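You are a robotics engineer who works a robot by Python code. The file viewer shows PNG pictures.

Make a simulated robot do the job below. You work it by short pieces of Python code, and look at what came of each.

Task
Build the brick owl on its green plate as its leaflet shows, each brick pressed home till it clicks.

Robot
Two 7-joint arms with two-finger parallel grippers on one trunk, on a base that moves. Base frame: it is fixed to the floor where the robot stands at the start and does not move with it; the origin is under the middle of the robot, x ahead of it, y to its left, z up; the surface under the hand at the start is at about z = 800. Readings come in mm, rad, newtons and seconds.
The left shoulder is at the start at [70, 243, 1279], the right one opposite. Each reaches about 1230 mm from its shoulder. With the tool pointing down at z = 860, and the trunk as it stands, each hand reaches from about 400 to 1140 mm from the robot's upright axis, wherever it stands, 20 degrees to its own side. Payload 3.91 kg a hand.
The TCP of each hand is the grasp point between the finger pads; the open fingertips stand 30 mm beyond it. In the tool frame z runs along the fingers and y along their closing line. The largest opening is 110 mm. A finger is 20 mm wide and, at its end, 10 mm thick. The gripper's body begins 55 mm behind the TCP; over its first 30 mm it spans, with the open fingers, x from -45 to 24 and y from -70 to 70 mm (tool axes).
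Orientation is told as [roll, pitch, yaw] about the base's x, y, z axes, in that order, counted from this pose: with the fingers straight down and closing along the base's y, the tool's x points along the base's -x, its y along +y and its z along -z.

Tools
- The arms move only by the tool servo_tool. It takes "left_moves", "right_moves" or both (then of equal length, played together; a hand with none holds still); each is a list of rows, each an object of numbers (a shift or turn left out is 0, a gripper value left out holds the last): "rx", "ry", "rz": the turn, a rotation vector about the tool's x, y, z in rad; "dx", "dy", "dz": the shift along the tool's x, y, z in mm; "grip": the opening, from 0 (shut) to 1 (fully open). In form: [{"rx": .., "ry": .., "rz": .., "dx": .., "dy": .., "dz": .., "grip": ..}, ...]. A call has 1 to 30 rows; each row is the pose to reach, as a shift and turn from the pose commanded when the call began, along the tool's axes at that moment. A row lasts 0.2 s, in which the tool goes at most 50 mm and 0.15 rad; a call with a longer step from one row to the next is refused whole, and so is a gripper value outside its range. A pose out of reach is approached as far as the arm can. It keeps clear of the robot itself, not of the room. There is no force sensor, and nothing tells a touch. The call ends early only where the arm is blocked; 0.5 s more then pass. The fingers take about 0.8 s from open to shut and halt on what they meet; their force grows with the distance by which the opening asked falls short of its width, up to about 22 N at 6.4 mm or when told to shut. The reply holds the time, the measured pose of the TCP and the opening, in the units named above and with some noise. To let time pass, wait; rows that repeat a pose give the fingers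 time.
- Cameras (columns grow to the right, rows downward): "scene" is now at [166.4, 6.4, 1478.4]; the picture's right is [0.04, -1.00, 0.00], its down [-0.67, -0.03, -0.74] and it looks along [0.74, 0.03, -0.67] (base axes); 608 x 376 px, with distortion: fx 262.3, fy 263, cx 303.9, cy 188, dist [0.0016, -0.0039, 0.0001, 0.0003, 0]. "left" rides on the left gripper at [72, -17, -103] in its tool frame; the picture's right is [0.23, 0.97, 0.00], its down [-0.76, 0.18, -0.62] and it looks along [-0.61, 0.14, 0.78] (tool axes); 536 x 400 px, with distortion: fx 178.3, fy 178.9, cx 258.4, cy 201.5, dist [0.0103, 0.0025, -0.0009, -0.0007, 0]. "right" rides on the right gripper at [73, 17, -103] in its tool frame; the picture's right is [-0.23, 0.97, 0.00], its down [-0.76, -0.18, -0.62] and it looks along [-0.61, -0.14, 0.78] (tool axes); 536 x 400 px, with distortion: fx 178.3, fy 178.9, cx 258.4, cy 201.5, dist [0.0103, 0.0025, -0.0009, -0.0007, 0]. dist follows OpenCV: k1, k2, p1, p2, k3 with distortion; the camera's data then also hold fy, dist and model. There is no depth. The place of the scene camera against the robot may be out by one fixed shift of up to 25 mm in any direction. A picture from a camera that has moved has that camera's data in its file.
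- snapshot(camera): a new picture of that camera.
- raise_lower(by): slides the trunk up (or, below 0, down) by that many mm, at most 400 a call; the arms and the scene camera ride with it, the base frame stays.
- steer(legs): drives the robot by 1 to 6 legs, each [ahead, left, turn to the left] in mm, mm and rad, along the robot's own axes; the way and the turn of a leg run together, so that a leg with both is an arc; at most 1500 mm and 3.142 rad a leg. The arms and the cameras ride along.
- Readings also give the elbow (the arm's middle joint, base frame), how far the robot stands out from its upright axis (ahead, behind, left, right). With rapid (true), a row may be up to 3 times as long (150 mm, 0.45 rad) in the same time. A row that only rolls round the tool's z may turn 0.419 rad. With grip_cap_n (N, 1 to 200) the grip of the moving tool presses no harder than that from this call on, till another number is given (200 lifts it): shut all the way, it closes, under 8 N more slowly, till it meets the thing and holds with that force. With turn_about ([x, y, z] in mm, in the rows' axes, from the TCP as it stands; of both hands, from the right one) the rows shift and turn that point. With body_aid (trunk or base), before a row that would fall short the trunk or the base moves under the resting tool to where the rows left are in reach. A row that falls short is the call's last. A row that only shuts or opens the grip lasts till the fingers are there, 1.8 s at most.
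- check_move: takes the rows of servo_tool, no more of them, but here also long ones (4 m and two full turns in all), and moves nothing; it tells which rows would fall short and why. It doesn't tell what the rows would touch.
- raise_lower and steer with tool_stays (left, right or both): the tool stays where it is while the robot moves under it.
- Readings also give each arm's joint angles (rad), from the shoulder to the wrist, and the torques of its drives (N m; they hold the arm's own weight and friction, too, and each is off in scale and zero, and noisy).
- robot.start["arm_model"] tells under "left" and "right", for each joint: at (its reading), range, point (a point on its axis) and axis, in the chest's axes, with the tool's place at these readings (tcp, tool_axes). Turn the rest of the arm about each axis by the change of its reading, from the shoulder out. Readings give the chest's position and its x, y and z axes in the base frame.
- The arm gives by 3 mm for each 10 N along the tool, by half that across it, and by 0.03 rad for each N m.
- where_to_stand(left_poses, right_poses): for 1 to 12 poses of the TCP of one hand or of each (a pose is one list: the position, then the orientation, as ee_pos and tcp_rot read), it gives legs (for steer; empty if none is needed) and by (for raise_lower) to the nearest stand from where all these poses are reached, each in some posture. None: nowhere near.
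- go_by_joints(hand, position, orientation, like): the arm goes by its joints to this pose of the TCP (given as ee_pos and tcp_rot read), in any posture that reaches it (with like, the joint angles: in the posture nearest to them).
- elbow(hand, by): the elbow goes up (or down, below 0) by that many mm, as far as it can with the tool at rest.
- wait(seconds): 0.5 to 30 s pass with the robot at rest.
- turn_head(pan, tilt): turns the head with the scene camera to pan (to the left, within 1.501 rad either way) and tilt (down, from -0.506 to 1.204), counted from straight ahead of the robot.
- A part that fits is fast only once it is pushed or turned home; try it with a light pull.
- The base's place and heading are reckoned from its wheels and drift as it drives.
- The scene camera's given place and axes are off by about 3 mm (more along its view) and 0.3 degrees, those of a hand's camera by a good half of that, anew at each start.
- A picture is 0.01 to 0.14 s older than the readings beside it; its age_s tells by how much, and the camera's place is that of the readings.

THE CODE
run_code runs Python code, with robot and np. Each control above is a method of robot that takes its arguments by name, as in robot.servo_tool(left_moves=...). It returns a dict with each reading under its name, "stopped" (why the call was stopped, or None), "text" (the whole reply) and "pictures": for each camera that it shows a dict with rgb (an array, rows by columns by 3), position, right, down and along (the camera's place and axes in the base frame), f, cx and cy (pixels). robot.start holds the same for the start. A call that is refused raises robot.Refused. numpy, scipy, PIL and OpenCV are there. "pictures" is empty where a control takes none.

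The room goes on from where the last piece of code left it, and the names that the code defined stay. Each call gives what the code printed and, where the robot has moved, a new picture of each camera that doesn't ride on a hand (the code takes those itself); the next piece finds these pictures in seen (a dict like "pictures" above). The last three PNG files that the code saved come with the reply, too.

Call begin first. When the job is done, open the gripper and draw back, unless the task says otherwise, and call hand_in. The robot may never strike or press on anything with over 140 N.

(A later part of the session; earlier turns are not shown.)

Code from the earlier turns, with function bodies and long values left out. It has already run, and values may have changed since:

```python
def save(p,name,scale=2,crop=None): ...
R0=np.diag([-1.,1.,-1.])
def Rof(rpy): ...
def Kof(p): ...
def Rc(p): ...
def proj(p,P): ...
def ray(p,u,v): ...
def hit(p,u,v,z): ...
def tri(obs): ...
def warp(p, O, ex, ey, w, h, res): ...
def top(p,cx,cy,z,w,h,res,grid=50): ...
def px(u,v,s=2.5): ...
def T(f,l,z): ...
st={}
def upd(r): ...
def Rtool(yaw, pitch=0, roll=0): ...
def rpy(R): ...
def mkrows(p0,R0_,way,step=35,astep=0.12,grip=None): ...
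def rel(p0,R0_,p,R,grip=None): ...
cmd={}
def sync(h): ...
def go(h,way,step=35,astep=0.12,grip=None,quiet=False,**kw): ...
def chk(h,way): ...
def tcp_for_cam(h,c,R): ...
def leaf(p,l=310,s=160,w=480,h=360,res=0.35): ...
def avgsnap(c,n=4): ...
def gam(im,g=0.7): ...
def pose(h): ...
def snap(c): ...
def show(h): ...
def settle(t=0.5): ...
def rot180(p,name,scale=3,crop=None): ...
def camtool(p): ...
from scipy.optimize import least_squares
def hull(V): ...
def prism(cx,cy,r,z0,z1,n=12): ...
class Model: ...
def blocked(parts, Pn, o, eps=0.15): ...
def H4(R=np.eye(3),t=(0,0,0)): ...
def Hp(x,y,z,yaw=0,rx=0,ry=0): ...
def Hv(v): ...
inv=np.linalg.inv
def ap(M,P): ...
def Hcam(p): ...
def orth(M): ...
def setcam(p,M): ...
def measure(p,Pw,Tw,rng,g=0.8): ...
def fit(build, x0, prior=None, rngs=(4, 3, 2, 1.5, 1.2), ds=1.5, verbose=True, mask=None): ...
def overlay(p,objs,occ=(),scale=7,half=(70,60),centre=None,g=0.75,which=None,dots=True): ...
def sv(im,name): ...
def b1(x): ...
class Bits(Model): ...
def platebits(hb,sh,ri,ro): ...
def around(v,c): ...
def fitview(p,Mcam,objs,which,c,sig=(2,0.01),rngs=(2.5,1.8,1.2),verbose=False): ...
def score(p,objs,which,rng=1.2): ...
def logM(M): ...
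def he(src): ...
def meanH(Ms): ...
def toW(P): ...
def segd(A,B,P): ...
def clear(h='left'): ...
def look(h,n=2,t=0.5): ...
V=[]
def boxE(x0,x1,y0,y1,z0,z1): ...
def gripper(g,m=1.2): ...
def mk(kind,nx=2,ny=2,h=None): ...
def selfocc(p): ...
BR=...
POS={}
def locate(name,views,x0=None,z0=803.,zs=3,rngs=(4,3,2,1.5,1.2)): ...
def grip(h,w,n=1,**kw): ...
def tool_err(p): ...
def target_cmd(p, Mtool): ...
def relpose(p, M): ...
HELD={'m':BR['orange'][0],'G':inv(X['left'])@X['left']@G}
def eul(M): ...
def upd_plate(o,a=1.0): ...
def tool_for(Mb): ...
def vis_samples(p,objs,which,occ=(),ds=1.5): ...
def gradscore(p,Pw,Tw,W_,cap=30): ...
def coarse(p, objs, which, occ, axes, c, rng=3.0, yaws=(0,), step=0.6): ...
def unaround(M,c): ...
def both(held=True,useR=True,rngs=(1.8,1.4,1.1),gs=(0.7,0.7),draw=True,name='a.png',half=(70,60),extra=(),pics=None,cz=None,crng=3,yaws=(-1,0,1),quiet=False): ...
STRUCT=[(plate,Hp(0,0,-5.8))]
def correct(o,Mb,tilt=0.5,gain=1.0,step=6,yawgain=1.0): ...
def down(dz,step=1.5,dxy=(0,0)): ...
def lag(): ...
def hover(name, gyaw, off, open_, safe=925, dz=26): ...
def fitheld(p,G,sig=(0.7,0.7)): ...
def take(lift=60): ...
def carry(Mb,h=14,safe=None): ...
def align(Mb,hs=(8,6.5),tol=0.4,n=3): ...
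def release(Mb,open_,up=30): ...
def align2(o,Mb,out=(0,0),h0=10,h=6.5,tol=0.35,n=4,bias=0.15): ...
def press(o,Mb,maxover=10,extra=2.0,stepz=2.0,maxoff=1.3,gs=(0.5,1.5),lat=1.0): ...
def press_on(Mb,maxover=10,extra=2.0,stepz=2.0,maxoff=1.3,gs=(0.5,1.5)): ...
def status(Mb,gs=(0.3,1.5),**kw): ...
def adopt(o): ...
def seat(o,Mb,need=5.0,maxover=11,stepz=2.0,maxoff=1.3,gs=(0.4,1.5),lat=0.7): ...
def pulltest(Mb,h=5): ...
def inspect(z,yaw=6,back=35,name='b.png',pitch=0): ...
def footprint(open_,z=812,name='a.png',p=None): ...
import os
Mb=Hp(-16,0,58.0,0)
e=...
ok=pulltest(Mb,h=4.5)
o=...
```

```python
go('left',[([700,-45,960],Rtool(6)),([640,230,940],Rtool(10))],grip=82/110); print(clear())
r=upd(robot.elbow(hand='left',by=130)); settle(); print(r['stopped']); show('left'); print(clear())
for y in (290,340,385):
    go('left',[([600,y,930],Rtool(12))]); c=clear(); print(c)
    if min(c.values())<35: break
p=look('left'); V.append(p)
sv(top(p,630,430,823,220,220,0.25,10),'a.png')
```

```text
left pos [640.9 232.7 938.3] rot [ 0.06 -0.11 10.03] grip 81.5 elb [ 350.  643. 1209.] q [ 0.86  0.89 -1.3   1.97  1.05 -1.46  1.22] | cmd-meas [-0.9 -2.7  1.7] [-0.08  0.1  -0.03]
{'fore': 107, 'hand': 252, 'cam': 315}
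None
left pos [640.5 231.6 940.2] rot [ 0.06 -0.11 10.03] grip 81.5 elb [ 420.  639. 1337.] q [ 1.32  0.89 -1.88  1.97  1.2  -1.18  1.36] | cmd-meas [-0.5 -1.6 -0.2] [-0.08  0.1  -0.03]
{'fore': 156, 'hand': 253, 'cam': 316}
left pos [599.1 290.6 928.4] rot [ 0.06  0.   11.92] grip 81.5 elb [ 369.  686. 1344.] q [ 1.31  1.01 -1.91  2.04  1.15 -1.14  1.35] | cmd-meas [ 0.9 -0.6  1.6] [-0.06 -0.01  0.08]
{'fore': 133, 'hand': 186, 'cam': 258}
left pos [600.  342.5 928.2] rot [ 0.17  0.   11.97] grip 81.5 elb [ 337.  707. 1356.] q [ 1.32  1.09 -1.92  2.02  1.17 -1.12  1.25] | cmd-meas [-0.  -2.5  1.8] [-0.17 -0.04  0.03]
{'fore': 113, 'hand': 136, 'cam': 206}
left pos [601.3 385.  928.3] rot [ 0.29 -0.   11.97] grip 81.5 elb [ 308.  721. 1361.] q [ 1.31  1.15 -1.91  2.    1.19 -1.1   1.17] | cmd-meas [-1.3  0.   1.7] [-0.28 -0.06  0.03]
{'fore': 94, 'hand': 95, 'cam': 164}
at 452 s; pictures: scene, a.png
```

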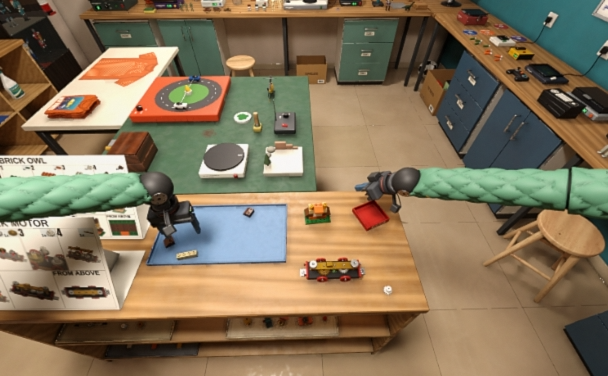

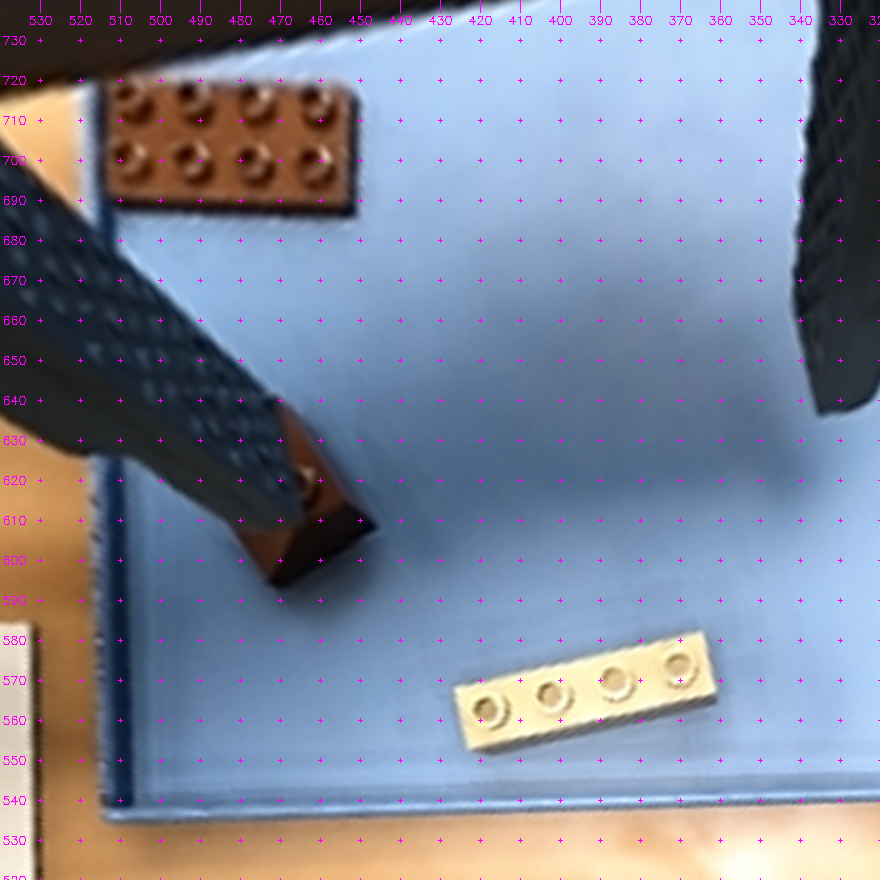

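```python
BR['long']=(mk('box',1,4),[567.5,394,12.5])
locate('long',[p],z0=804,zs=1)
hover('long',0,(1.5,0,5.5),80); footprint(80,name='b.png')
```

```text
long [567.6 393.9 803.4  12.8]
left pos [570.1 394.6 862.8] rot [ 0.    0.23 12.95] grip 79.8 elb [ 307.  719. 1343.] q [ 1.23  1.14 -1.96  1.96  1.11 -1.    1.22] | cmd-meas [-1.  -0.4  2.1] [ 0.05 -0.22 -0.16]
{'fore': 56, 'hand': 79, 'cam': 153}
long [568.9 393.2 803.5  12.7]
at 457 s; pictures: scene, a.png, b.png
```

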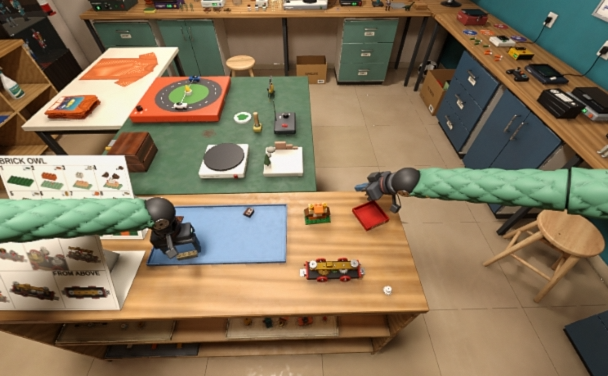

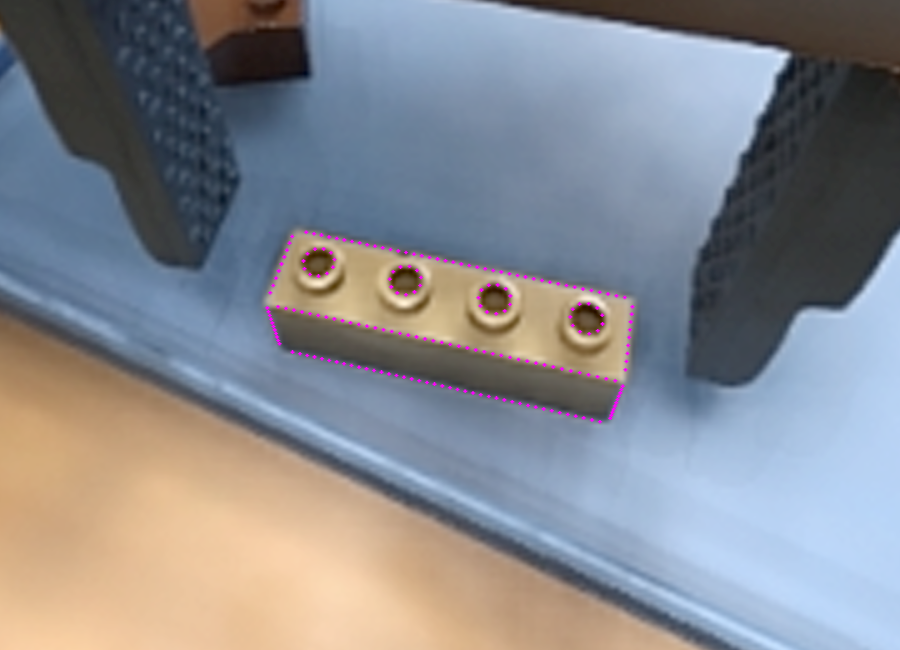

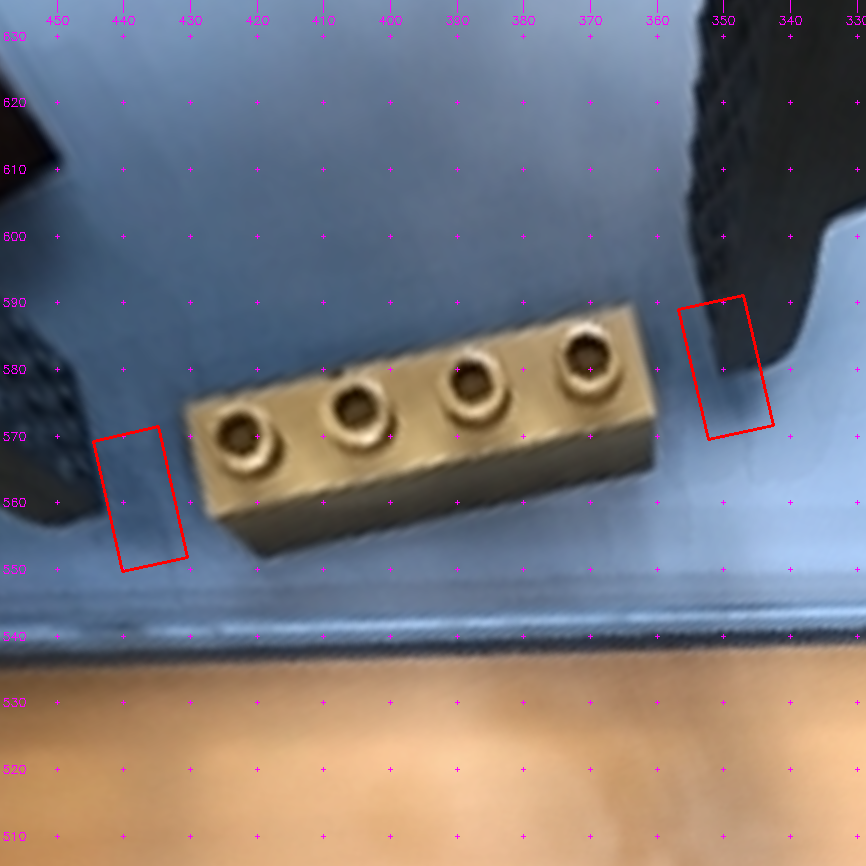

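```python
take(); print(clear())
Mb=Hp(8,0,58.0,0)
carry(Hp(4,0,0)@Mb,h=28,safe=955)
o=both(gs=(1.5,0.6)); adopt(o)
```

```text
long [568.2 394.3 803.7  12.7]
left pos [569.9 394.4 839.2] rot [ 0.17  0.   12.43] grip 62.8 elb [ 314.  713. 1330.] q [ 1.2   1.11 -1.96  1.93  1.08 -0.98  1.22] | cmd-meas [ 0.4 -0.8  2. ] [-0.09 -0.11  0.03]
long [569.5 393.1 803.5  11.6]
in hand [-1.02 -0.93 -5.44 -0.18  0.03 -0.81]
after lift [-0.06  0.03  0.04] [0.08 0.09 0.05] grip 62.8
{'fore': 76, 'hand': 79, 'cam': 154}
left pos [749.4 -42.2 922.6] rot [ 0.23 -0.23  7.45] grip 62.8 elb [ 563.  395. 1292.] q [ 1.3   0.36 -1.81  1.56  1.29 -1.25  1.41] | cmd-meas [ 1.6 -1.4  4.6] [-0.08  0.19 -0.12]
plate [737.8 -45.7 806.2   6.9] tip [12.4  1.5 87.2  0.3 -0.2  0.5] dR [ 0.6  0.9 -0.6] [ 0.   0.1 -0.2]
   BRICK [11.23  0.69 82.26  0.34 -0.49 -0.3 ] dG [-0.2   0.11  0.47] [ 0.21 -0.37  0.05]
at 471 s; pictures: scene, b.png, a.png
```

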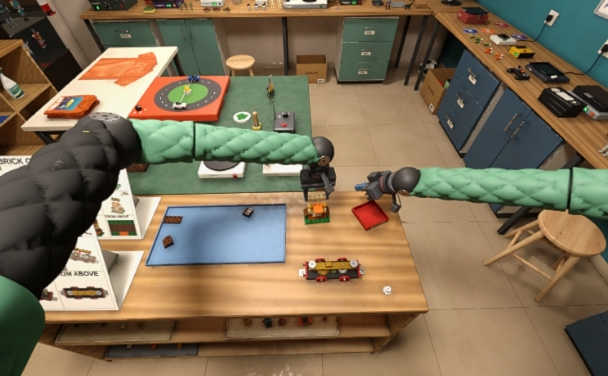

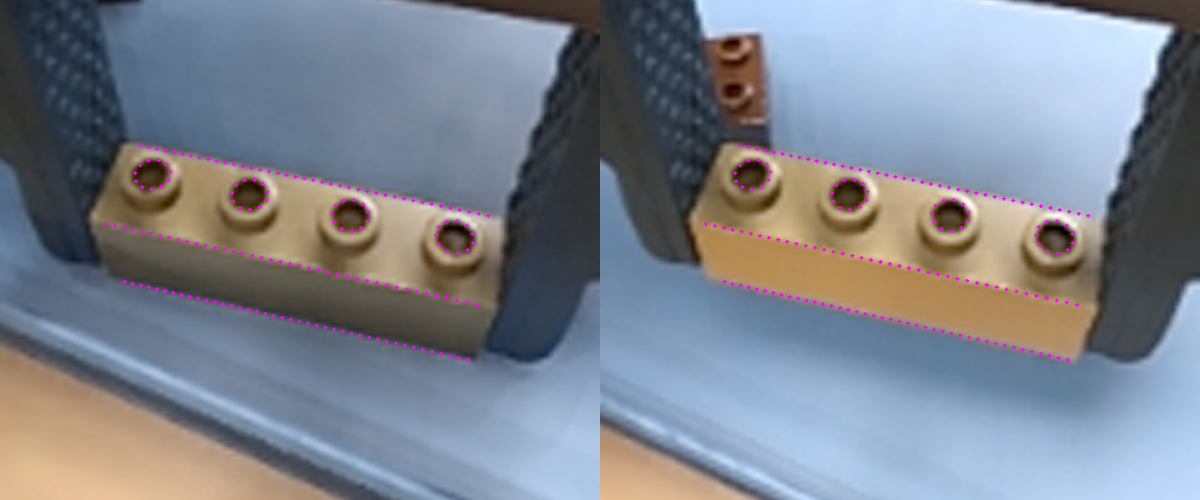

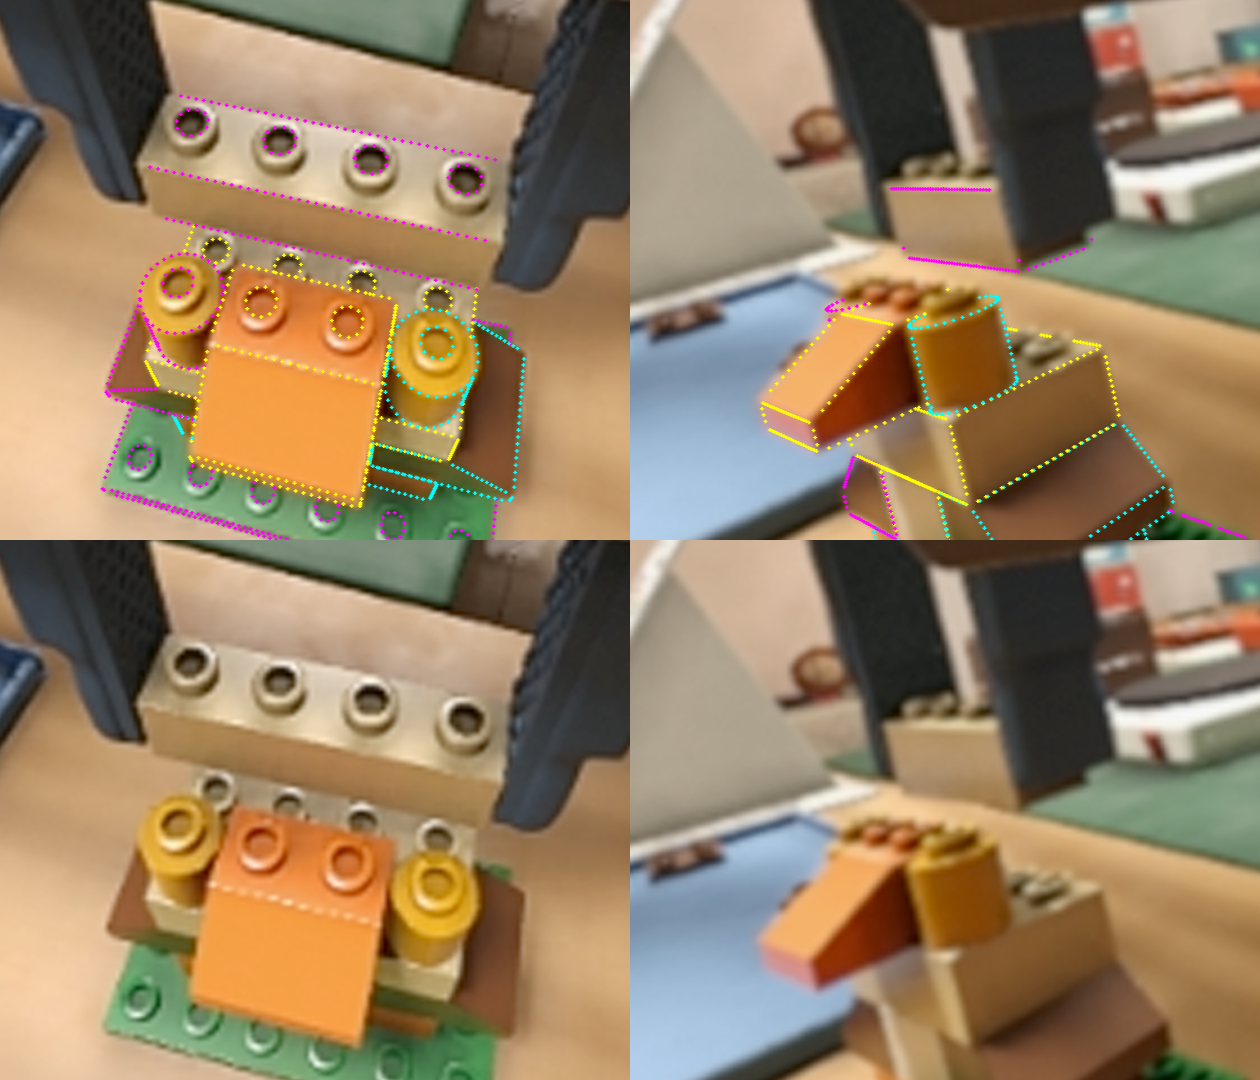

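```python
o=align2(o,Mb,out=(2.5,0))
```

```text
plate [737.3 -45.7 806.4   6.9] tip [12.1  0.9 74.   0.4  0.4  0.9] dR [ 0.   0.2 -0.1] [0.1 0.  0. ]
   BRICK [10.81  0.   69.06  0.18  0.05  0.26] dG [-0.05 -0.1   0.01] [-0.28 -0.01  0.1 ]
plate [737.8 -45.1 806.1   6.9] tip [10.4  1.2 69.8  0.3  0.3  0.6] dR [ 0.1  0.2 -0.1] [0. 0. 0.]
   BRICK [ 9.14  0.33 64.73  0.16  0.    0.01] dG [ 0.01 -0.05 -0.12] [-0.13  0.08  0.14]
plate [736.6 -45.6 806.    7.1] tip [ 9.6  0.4 69.4  0.2  0.3  0.4] dR [ 0.7  0.1 -0. ] [ 0.   0.  -0.2]
   BRICK [ 8.35 -0.42 64.32  0.24  0.1  -0.25] dG [-0.02 -0.02 -0.11] [-0.03  0.11  0.12]
plate [736.1 -46.3 806.7   7.1] tip [ 9.2  0.6 69.9  0.3  0.3  0.4] dR [ 1.1  0.2 -0.1] [ 0.1  0.  -0.2]
   BRICK [ 8.02 -0.21 64.66  0.24  0.12 -0.28] dG [ 0.03 -0.01 -0.24] [-0.06  0.13  0.09]
error in target frame [-0.13 -0.21  6.66  0.24  0.12 -0.28] (array([1.1, 0.5, 1.3]), [50.66, -0.43, 15.83, 2.76, -0.21, -0.31, -0.11])
at 480 s; pictures: scene, a.png
```

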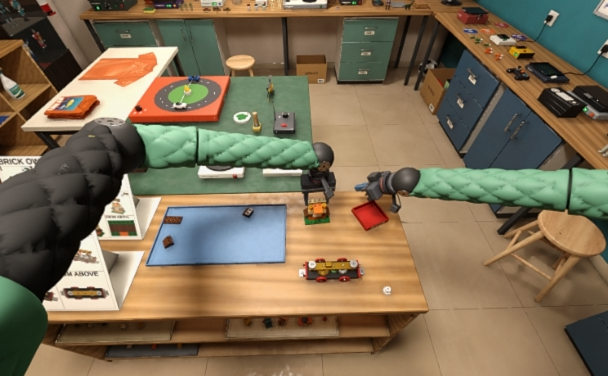

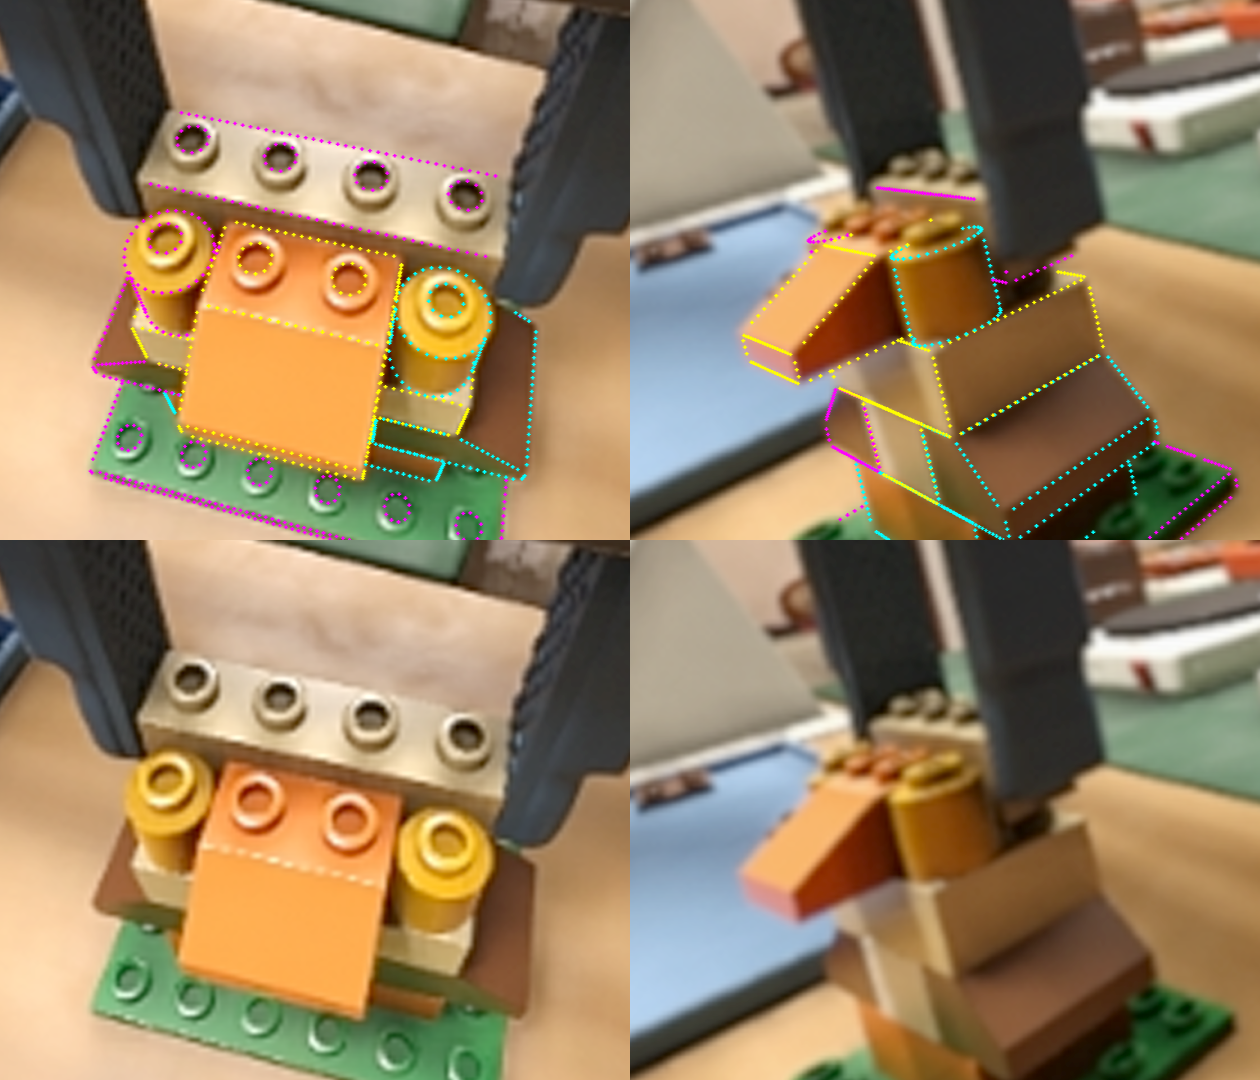

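```python
upd_plate(o)
o,ok=seat(o,Mb,need=6,maxover=10,stepz=2,lat=0.6)
if ok: print(pulltest(Mb,h=5)); os.remove('a.png')
```

```text
brick [ 0.26 -0.27  3.58  0.35  0.41 -0.21] overtravel 0.1 dG [-0.1  0.  -0. ] [0.  0.4 0.1] plate [736.4 -45.9   7.2] tipz 66.6
brick [ 0.2  -0.27  3.06  0.17  0.31 -0.27] overtravel 1.6 dG [-0.1 -0.  -0. ] [-0.   0.4  0.1] plate [736.4 -45.6   7.2] tipz 66.1
brick [ 0.2  -0.29  2.84  0.23  0.45 -0.28] overtravel 3.3 dG [-0.2 -0.   0. ] [0.  0.5 0.2] plate [736.4 -45.6   7.2] tipz 65.8
brick [ 0.21 -0.3   2.25  0.24  0.45 -0.36] overtravel 4.8 dG [-0.2 -0.   0. ] [-0.1  0.4  0.1] plate [736.2 -45.6   7.2] tipz 65.2
brick [ 0.55 -0.37  0.14  0.27 -0.08 -0.29] overtravel 4.6 dG [0. 0. 0.] [0. 0. 0.] plate [736.1 -46.3   7.1] tipz 63.1
brick [ 0.22 -0.26 -0.07  0.12  0.76 -0.23] overtravel 6.4 dG [-0.1  0.  -0.1] [0.  0.9 0.2] plate [736.5 -46.6   7.2] tipz 63.1
HOME
pull test: brick in target frame [ 0.28 -0.31  0.12  0.19  0.49 -0.23] plate lifted 5.4
True
at 493 s; pictures: scene, b.png
```

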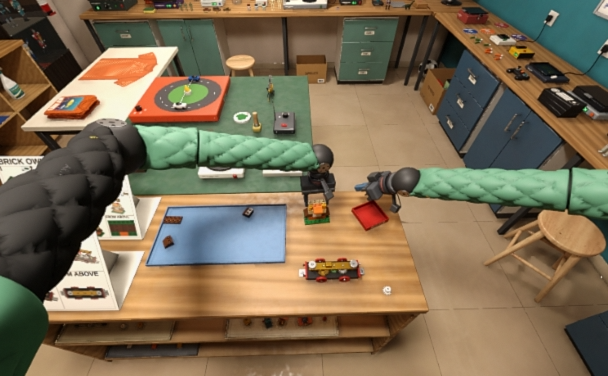

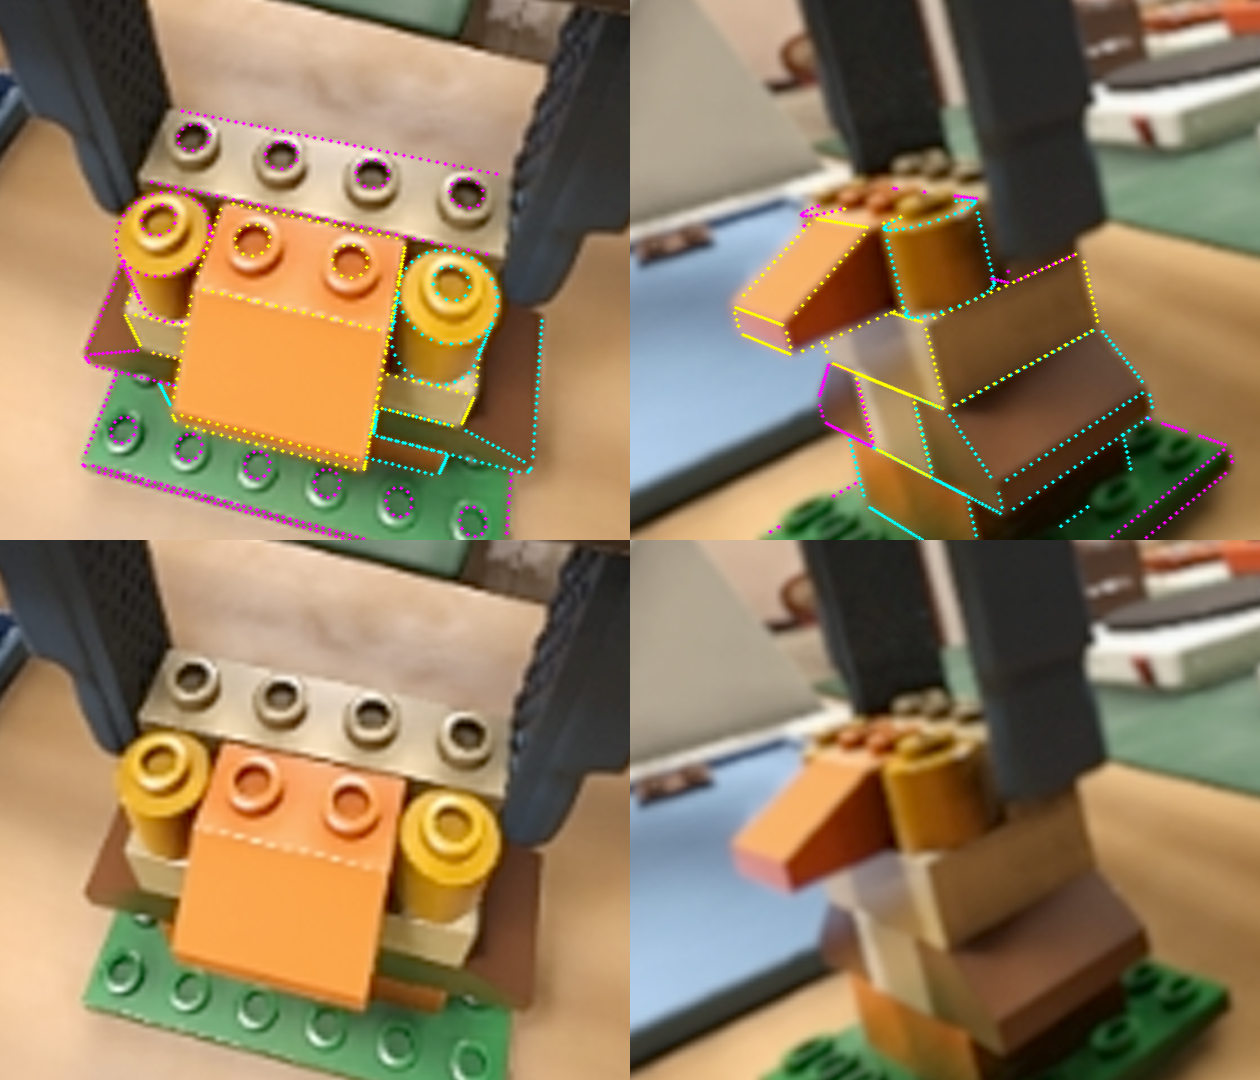

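```python
release(Mb,78,up=38)
go('left',[([737,-45,965],Rtool(7)),([716,250,950],Rtool(40))],grip=46/110); print(clear())
r=upd(robot.elbow(hand='left',by=70)); settle(); print(r['stopped']); show('left'); print(clear())
for y,yw,z in ((330,70,940),(400,88,930),(440,88,920),(470,88,910),(490,88,900)):
    if not go('left',[([716,y,z],Rtool(yw))]): break
    c=clear(); print(c)
    if min(c.values())<35: break
p=look('left'); V.append(p)
sv(top(p,690,490,810,200,200,0.22,10),'a.png')
```

```text
plate [736.6 -48.3 805.8   6.9] tip [  8.9   2.2 100.2   0.1   0.3   0.8] dR [-0.3  1.3  0.1] [ 0.  -0.   0.1]
left pos [716.  249.3 946.4] rot [ 0.34 -0.06 39.82] grip 45.9 elb [ 435.  626. 1331.] q [ 1.31  0.85 -1.8   1.81  1.28 -1.21  1.73] | cmd-meas [0.  0.7 3.6] [-0.3  -0.18  0.18]
{'fore': 154, 'hand': 251, 'cam': 347}
None
left pos [715.9 248.4 946.4] rot [ 0.34 -0.06 39.82] grip 45.9 elb [ 468.  610. 1393.] q [ 1.5   0.8  -2.06  1.81  1.36 -1.06  1.77] | cmd-meas [0.1 1.6 3.6] [-0.3  -0.18  0.18]
{'fore': 190, 'hand': 252, 'cam': 348}
left pos [713.6 329.6 939.7] rot [ 0.29 -0.17 70.02] grip 45.9 elb [ 415.  653. 1388.] q [ 1.48  0.92 -2.04  1.79  1.37 -1.05  2.16] | cmd-meas [2.4 0.4 0.3] [-0.26 -0.21 -0.02]
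{'fore': 149, 'hand': 171, 'cam': 294}
left pos [715.1 399.9 929.3] rot [ 0.11 -0.06 87.95] grip 45.9 elb [ 382.  681. 1386.] q [ 1.47  1.   -2.04  1.75  1.39 -1.03  2.35] | cmd-meas [0.9 0.1 0.7] [-0.06 -0.11  0.05]
{'fore': 114, 'hand': 101, 'cam': 219}
left pos [716.2 440.8 920.5] rot [ 0.11 -0.06 87.95] grip 45.9 elb [ 368.  691. 1388.] q [ 1.46  1.04 -2.05  1.71  1.41 -1.01  2.26] | cmd-meas [-0.2 -0.8 -0.5] [-0.06 -0.11  0.05]
{'fore': 97, 'hand': 59, 'cam': 178}
left pos [715.6 469.7 909.5] rot [ 0.11 -0.06 87.83] grip 45.9 elb [ 355.  696. 1380.] q [ 1.44  1.06 -2.04  1.68  1.42 -1.    2.21] | cmd-meas [0.4 0.3 0.5] [-0.06 -0.11  0.17]
{'fore': 78, 'hand': 30, 'cam': 148}
at 506 s; pictures: scene, a.png
```

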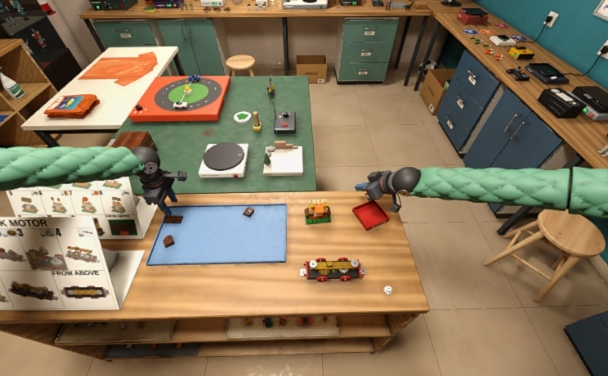

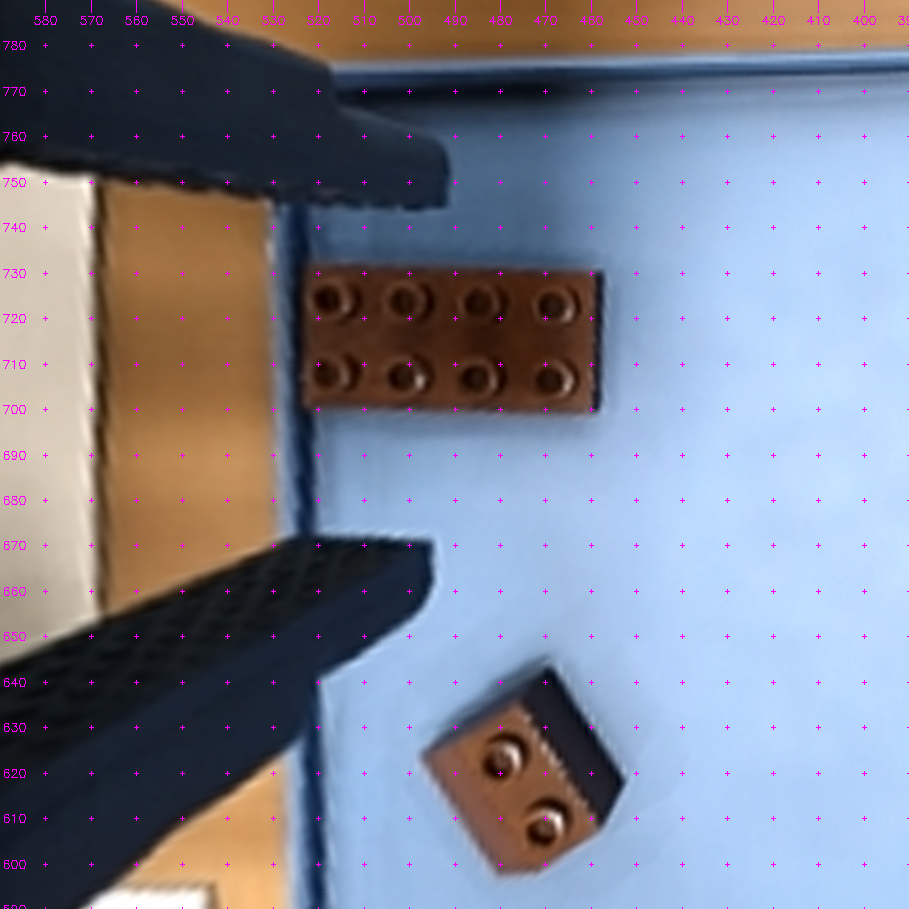

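```python
x=locate('brown',[p,V[-2],V[3]],x0=[715.8,491.5,-1.4],z0=804,zs=1)
go('left',[([x[0],x[1],880],Rtool(x[3]+90)),([x[0],x[1],852],Rtool(x[3]+90))],step=12); print(clear())
p=look('left'); x=locate('brown',[p],x0=x[[0,1,3]],z0=804,zs=0.7,rngs=(2.5,1.8,1.2))
HELD.update(name='brown',gyaw=90,off=(0,0,2),m=BR['brown'][0],hp=p)
sv(overlay(p,[(BR['brown'][0],Hp(*x))],selfocc(p),scale=7,half=(75,65)),'a.png')
print(tool_err(p))
```

```text
brown [715.5 491.1 804.5  -1.5]
left pos [714.8 491.8 851.7] rot [ 0.29  0.06 88.35] grip 45.9 elb [ 363.  692. 1357.] q [ 1.37  1.03 -2.05  1.58  1.43 -0.92  2.17] | cmd-meas [ 0.7 -0.7  0.3] [ 0.05 -0.29  0.15]
{'fore': 41, 'hand': 7, 'cam': 125}
brown [715.2 490.9 803.7  -1.4]
(array([ 1.86080679, -0.00372448,  0.10419732]), array([ 0.05768428, -0.22445393,  0.16195709]))
at 509 s; pictures: scene, a.png
```

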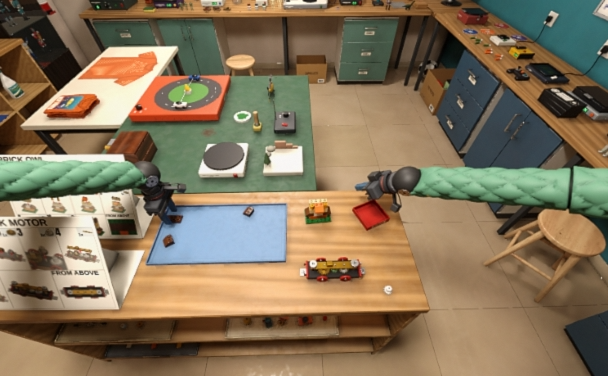

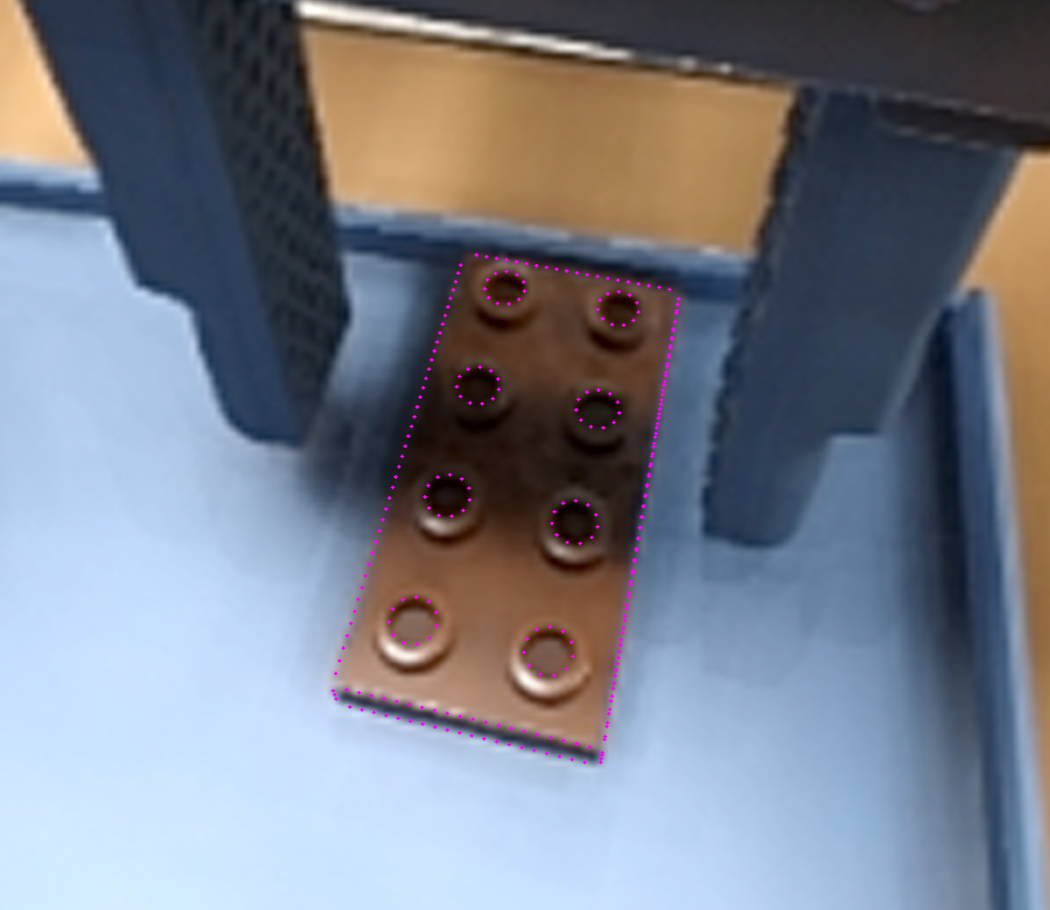

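```python
pos,R=target_cmd(p,H4(Rtool(x[3]+90),[x[0],x[1],838.5]))
go('left',[(pos,R)],step=5,quiet=True)
def relnow():
    p=look('left'); m=HELD['m']
    def b(v): return [(p,[(m,Hp(*v))],[0],selfocc(p))]
    v=fit(b,POS[HELD['name']],prior=lambda v:np.r_[(v[2]-804)/2],rngs=(2,1.5,1.2),verbose=False)
    print('cmd z %.1f meas z %.1f'%(cmd['left'][0][2],pose('left')[0][2]),relpose(p,Hp(*v)),st['left_joint torques'][:4]); return p,v
p,v=relnow()
pos,R=target_cmd(p,H4(Rtool(v[3]+90),[v[0],v[1],837])); go('left',[(pos,R)],step=5,quiet=True); p,v=relnow()
for k in range(3):
    down(1.2); p,v=relnow()
```

```text
cmd z 838.6 meas z 838.0 [  0.23   0.78  -4.73  -0.33   0.18 -90.07] [39.87, 8.74, 12.89, 0.12]
cmd z 837.2 meas z 836.6 [ -0.44  -0.21  -2.64   0.14   0.13 -90.18] [39.14, 7.99, 13.64, 0.83]
cmd z 836.0 meas z 835.9 [ -0.22  -1.11  -1.54   0.17   0.14 -90.18] [38.76, 7.39, 13.48, 0.15]
cmd z 834.8 meas z 834.5 [ -0.25  -0.98  -0.39   0.13   0.12 -90.18] [38.46, 9.06, 13.52, -0.16]
cmd z 833.6 meas z 834.2 [ -0.52  -0.87  -0.3    0.09   0.05 -90.19] [38.44, 7.19, 11.88, 0.82]
at 514 s; pictures: scene
```

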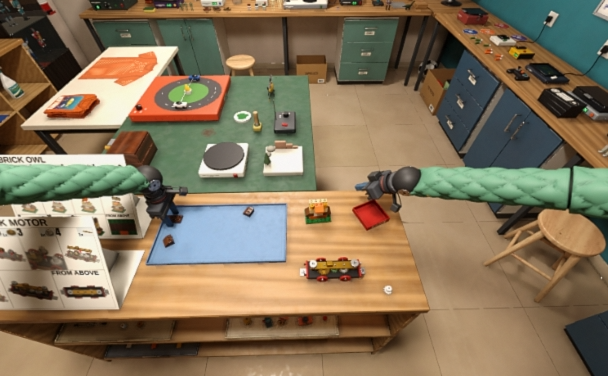

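```python
down(-2.1); p,v=relnow()
r_=relpose(p,Hp(*v))
if r_[2]>-0.7: down(-0.6); p,v=relnow()
grip('left',0); show('left')
pb_,v=relnow(); G=inv(Hcam(pb_))@Hp(*v); m=HELD['m']
down(-10,step=3); down(-40,step=12)
pc=look('left'); G2,dx=fitheld(pc,G); print('after lift',dx[:3].round(2),np.degrees(dx[3:]).round(2),'grip',pc['grip'])
HELD['G']=G
sv(np.hstack([overlay(pb_,[(m,Hp(*v))],selfocc(pb_),scale=5,half=(60,55)),overlay(pc,[(m,Hcam(pc)@G)],selfocc(pc),scale=5,half=(60,55))]),'b.png')
```

```text
cmd z 835.7 meas z 835.4 [ -0.06  -0.81  -1.23   0.27   0.01 -90.2 ] [38.62, 7.35, 14.09, 1.72]
left pos [716.4 490.9 835.5] rot [ 0.06  0.29 88.81] grip 31.0 elb [ 369.  686. 1346.] q [ 1.34  1.02 -2.04  1.56  1.43 -0.89  2.17] | cmd-meas [-0.1  0.4  0.2] [ 0.01 -0.11 -0.09]
cmd z 835.7 meas z 835.5 [  0.46  -0.57  -0.41   0.29  -0.08 -90.06] [38.43, 8.38, 13.59, -0.04]
after lift [ 0.08  0.12 -0.37] [ 0.09 -0.16 -0.36] grip 31.0
at 519 s; pictures: scene, b.png
```

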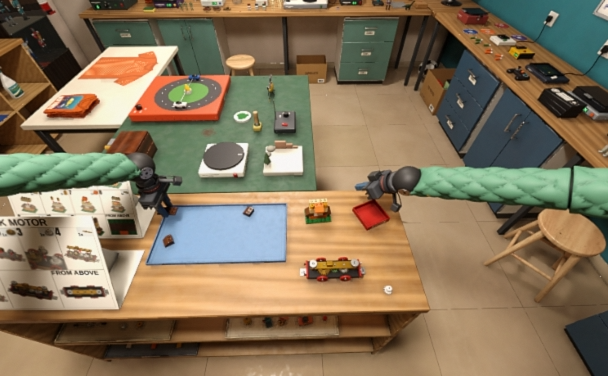

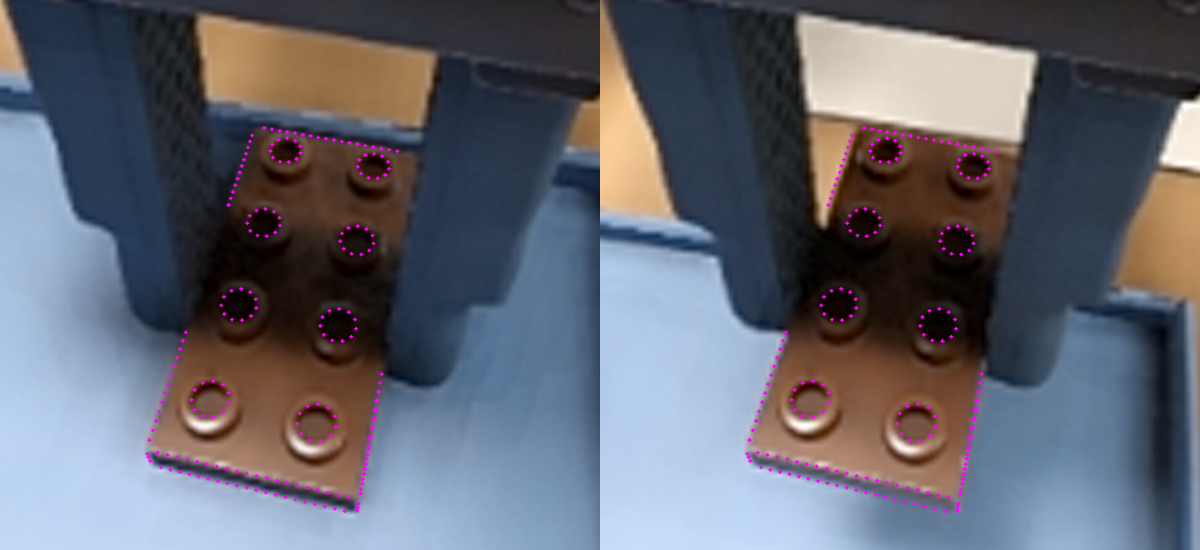

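```python
p,R=cmd['left']; go('left',[([p[0],380,915],R),([p[0],300,950],R)],step=25); print(clear())
Mb=Hp(0,0,77.3,180)
carry(Mb,h=16,safe=965)
o=both(gs=(1.5,0.7),draw=False); adopt(o)
print('in hand',eul(inv(o['tool']@H4(R0,[0,0,30]))@o['brick']).round(2))
o=align2(o,Mb,h0=9.5)
```

```text
left pos [716.2 300.6 949.6] rot [ 0.06  0.29 88.81] grip 31.0 elb [ 431.  649. 1386.] q [ 1.48  0.9  -2.02  1.81  1.37 -1.08  2.53] | cmd-meas [ 0.2 -0.6  0.4] [ 0.01 -0.11 -0.09]
{'fore': 162, 'hand': 200, 'cam': 318}
left pos [735.3 -46.8 924.9] rot [  0.11   0.4  -82.96] grip 31.0 elb [ 590.  371. 1370.] q [ 1.47  0.3  -2.05  1.59  1.44 -1.07 -0.1 ] | cmd-meas [ 1.8 -1.2  4.6] [-0.12  0.02 -0.1 ]
plate [736.3 -47.  805.3   7. ] tip [ -0.4   0.3  90.2   0.1   0.4 -90.1] dR [ 0.2  0.5 -0.2] [ 0.  0. -0.]
   BRICK [ -1.18  -0.01  89.81  -0.01  -0.55 179.57] dG [ 0.16 -0.14  0.04] [ 0.08 -0.53 -0.33]
in hand [  0.32  -0.73  -0.37   0.37  -0.61 -90.39]
plate [737.1 -47.4 805.8   6.9] tip [  0.7   0.2  86.8   0.1   0.4 -89.6] dR [-0.1 -0.1  0.1] [0. 0. 0.]
   BRICK [   0.     -0.23   86.23   -0.08   -0.44 -179.91] dG [-0.02  0.11 -0.23] [-0.01  0.03  0.04]
plate [736.3 -47.  805.8   7. ] tip [  1.    0.3  85.7   0.5   0.5 -89.6] dR [ 0. -0.  0.] [0. 0. 0.]
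   BRICK [  0.3   -0.05  85.33  -0.15  -0.11 179.98] dG [0. 0. 0.] [0. 0. 0.]
error in target frame [-0.3   0.05  8.03 -0.15 -0.11 -0.02] (array([ 0.7, -0.9,  2.2]), [53.76, -0.48, 15.62, 0.17, -0.32, -0.18, -0.25])
at 535 s; pictures: scene, a.png
```

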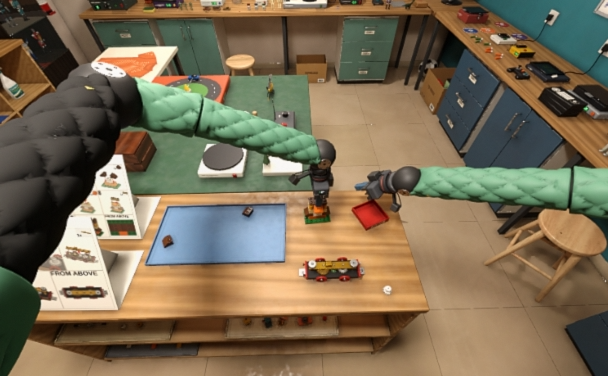

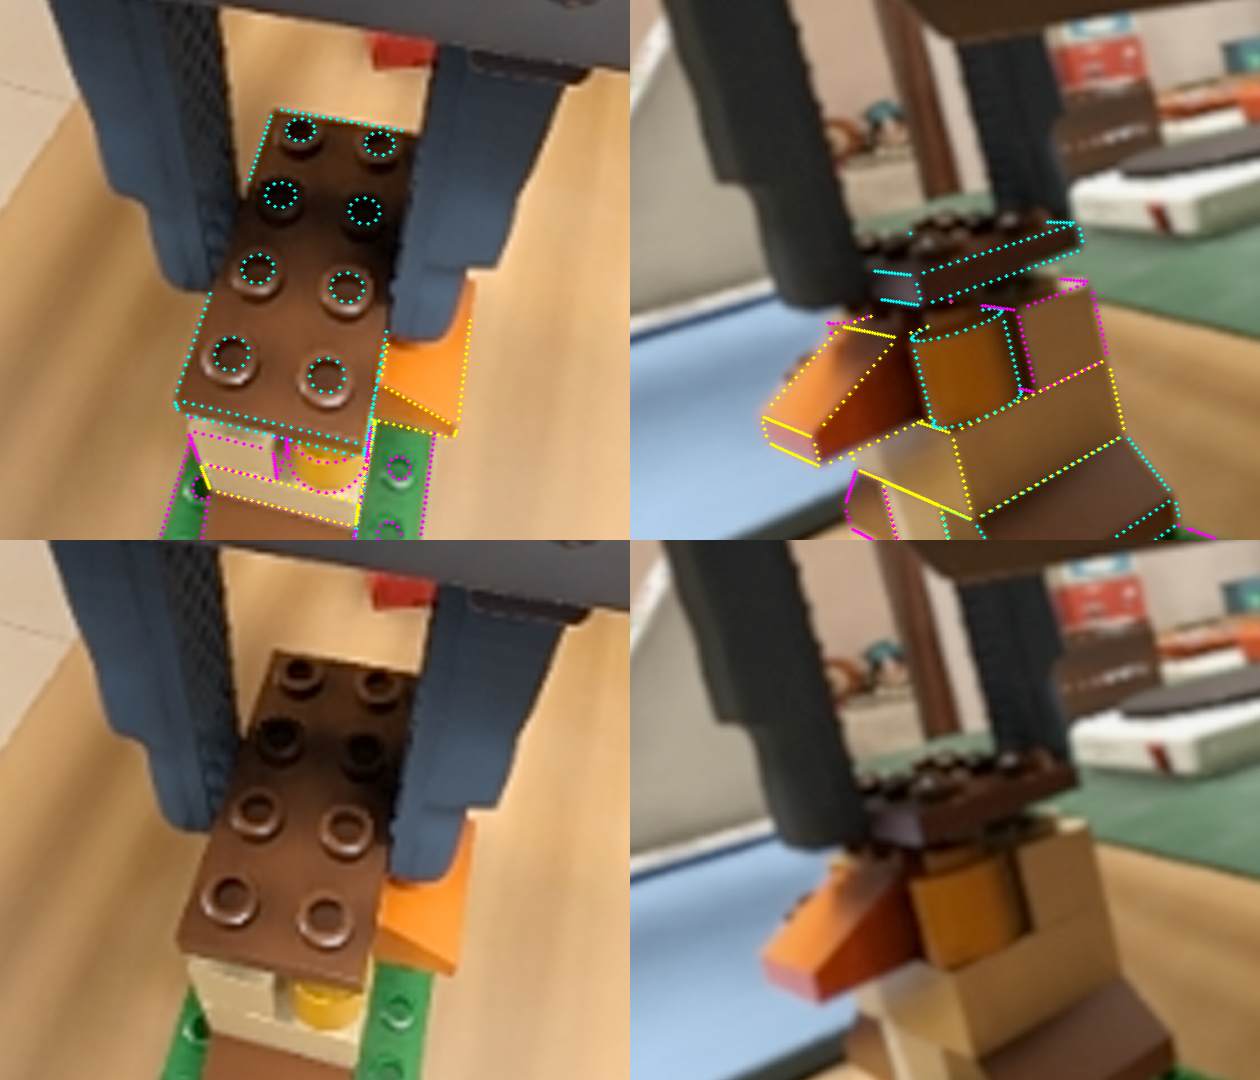

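```python
_lsq=least_squares
import scipy.optimize as so
class _S: pass
def least_squares(f,x,**kw):
    x=np.array(x,float); kw['max_nfev']=25
    s_=so.least_squares(lambda d:f(x+d),np.zeros(len(x)),**kw); s_.x=x+s_.x; return s_
o=both(pics=(o['pL'],o['pR']),crng=1.8,draw=False)
for k in range(3):
    correct(o,Hp(0,0,6.3)@Mb,tilt=0.2,step=2,gain=0.8,yawgain=0.5); o=both(crng=1.8,gs=(0.4,0.8),draw=False)
    e=eul(inv(Mb)@o['brick'])
    if np.abs(e[:2]).max()<0.4: break
print(e.round(2))
o,ok=seat(o,Mb,need=8,maxover=11,stepz=2,lat=0.6,gs=(0.8,1.5))
```

```text
plate [736.2 -46.9 805.7   7. ] tip [  1.2   0.3  85.8   0.5   0.4 -89.6] dR [-0.1 -0.  -0. ] [0. 0. 0.]
   BRICK [  0.48  -0.23  85.08   0.01  -0.17 179.87] dG [-0.06  0.16 -0.32] [ 0.09 -0.02 -0.11]
plate [737.  -46.8 806.6   7. ] tip [  1.3   0.2  84.4   0.4   0.5 -89.6] dR [-0.1 -0.2  0.1] [0. 0. 0.]
   BRICK [  0.61  -0.18  83.74  -0.15  -0.08 179.88] dG [-0.05  0.09 -0.27] [-0.03  0.09 -0.1 ]
plate [735.6 -46.9 805.7   7. ] tip [  0.6   0.4  83.5   0.5   0.5 -89.6] dR [-0.  0.  0.] [0. 0. 0.]
   BRICK [ -0.14   0.02  82.96  -0.11  -0.19 179.95] dG [-0.02  0.04 -0.15] [-0.02 -0.04 -0.06]
[ 0.14 -0.02  5.66 -0.11 -0.19 -0.05]
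brick [ 1.07 -0.29  4.5  -0.21 -0.21  0.1 ] overtravel 1.0 dG [-0.   0.  -0.3] [-0.1 -0.1  0.1] plate [736.6 -47.4   7. ] tipz 82.4
brick [ 0.56  0.43  4.01 -0.06 -0.24  0.1 ] overtravel 2.5 dG [-0.   0.2 -0.4] [-0.  -0.3  0. ] plate [736.3 -47.4   6.9] tipz 82.1
brick [ 0.24  0.48  3.76  0.26 -0.23 -0.15] overtravel 4.3 dG [-0.1  0.3 -0.5] [ 0.2 -0.3 -0.1] plate [736.3 -47.4   7. ] tipz 82.0
brick [ 0.23  0.54  3.35  0.39  0.44 -0.14] overtravel 5.8 dG [-0.1  0.3 -0.3] [ 0.3  0.2 -0.1] plate [735.9 -47.    7. ] tipz 81.4
brick [ 0.14  0.54  2.86  0.47  1.28 -0.22] overtravel 7.4 dG [-0.2  0.4 -0.2] [ 0.4  1.1 -0.2] plate [736.8 -47.8   7. ] tipz 80.7
brick [-0.12  0.34  1.21  0.61  1.05 -0.05] overtravel 7.7 dG [-0.2  0.3  0.2] [ 0.6  1.  -0.1] plate [737.1 -46.9   7.1] tipz 78.7
brick [-0.1   0.35 -0.18  0.6   0.9  -0.09] overtravel 8.3 dG [-0.2  0.4  0.2] [ 0.5  1.  -0.1] plate [737.1 -47.3   7.1] tipz 77.3
brick [-0.04  0.29 -0.16  0.5   0.67  0.05] overtravel 10.3 dG [-0.1  0.2  0.4] [0.5 0.8 0. ] plate [737.1 -47.3   7. ] tipz 77.1
HOME
at 551 s; pictures: scene, a.png
```

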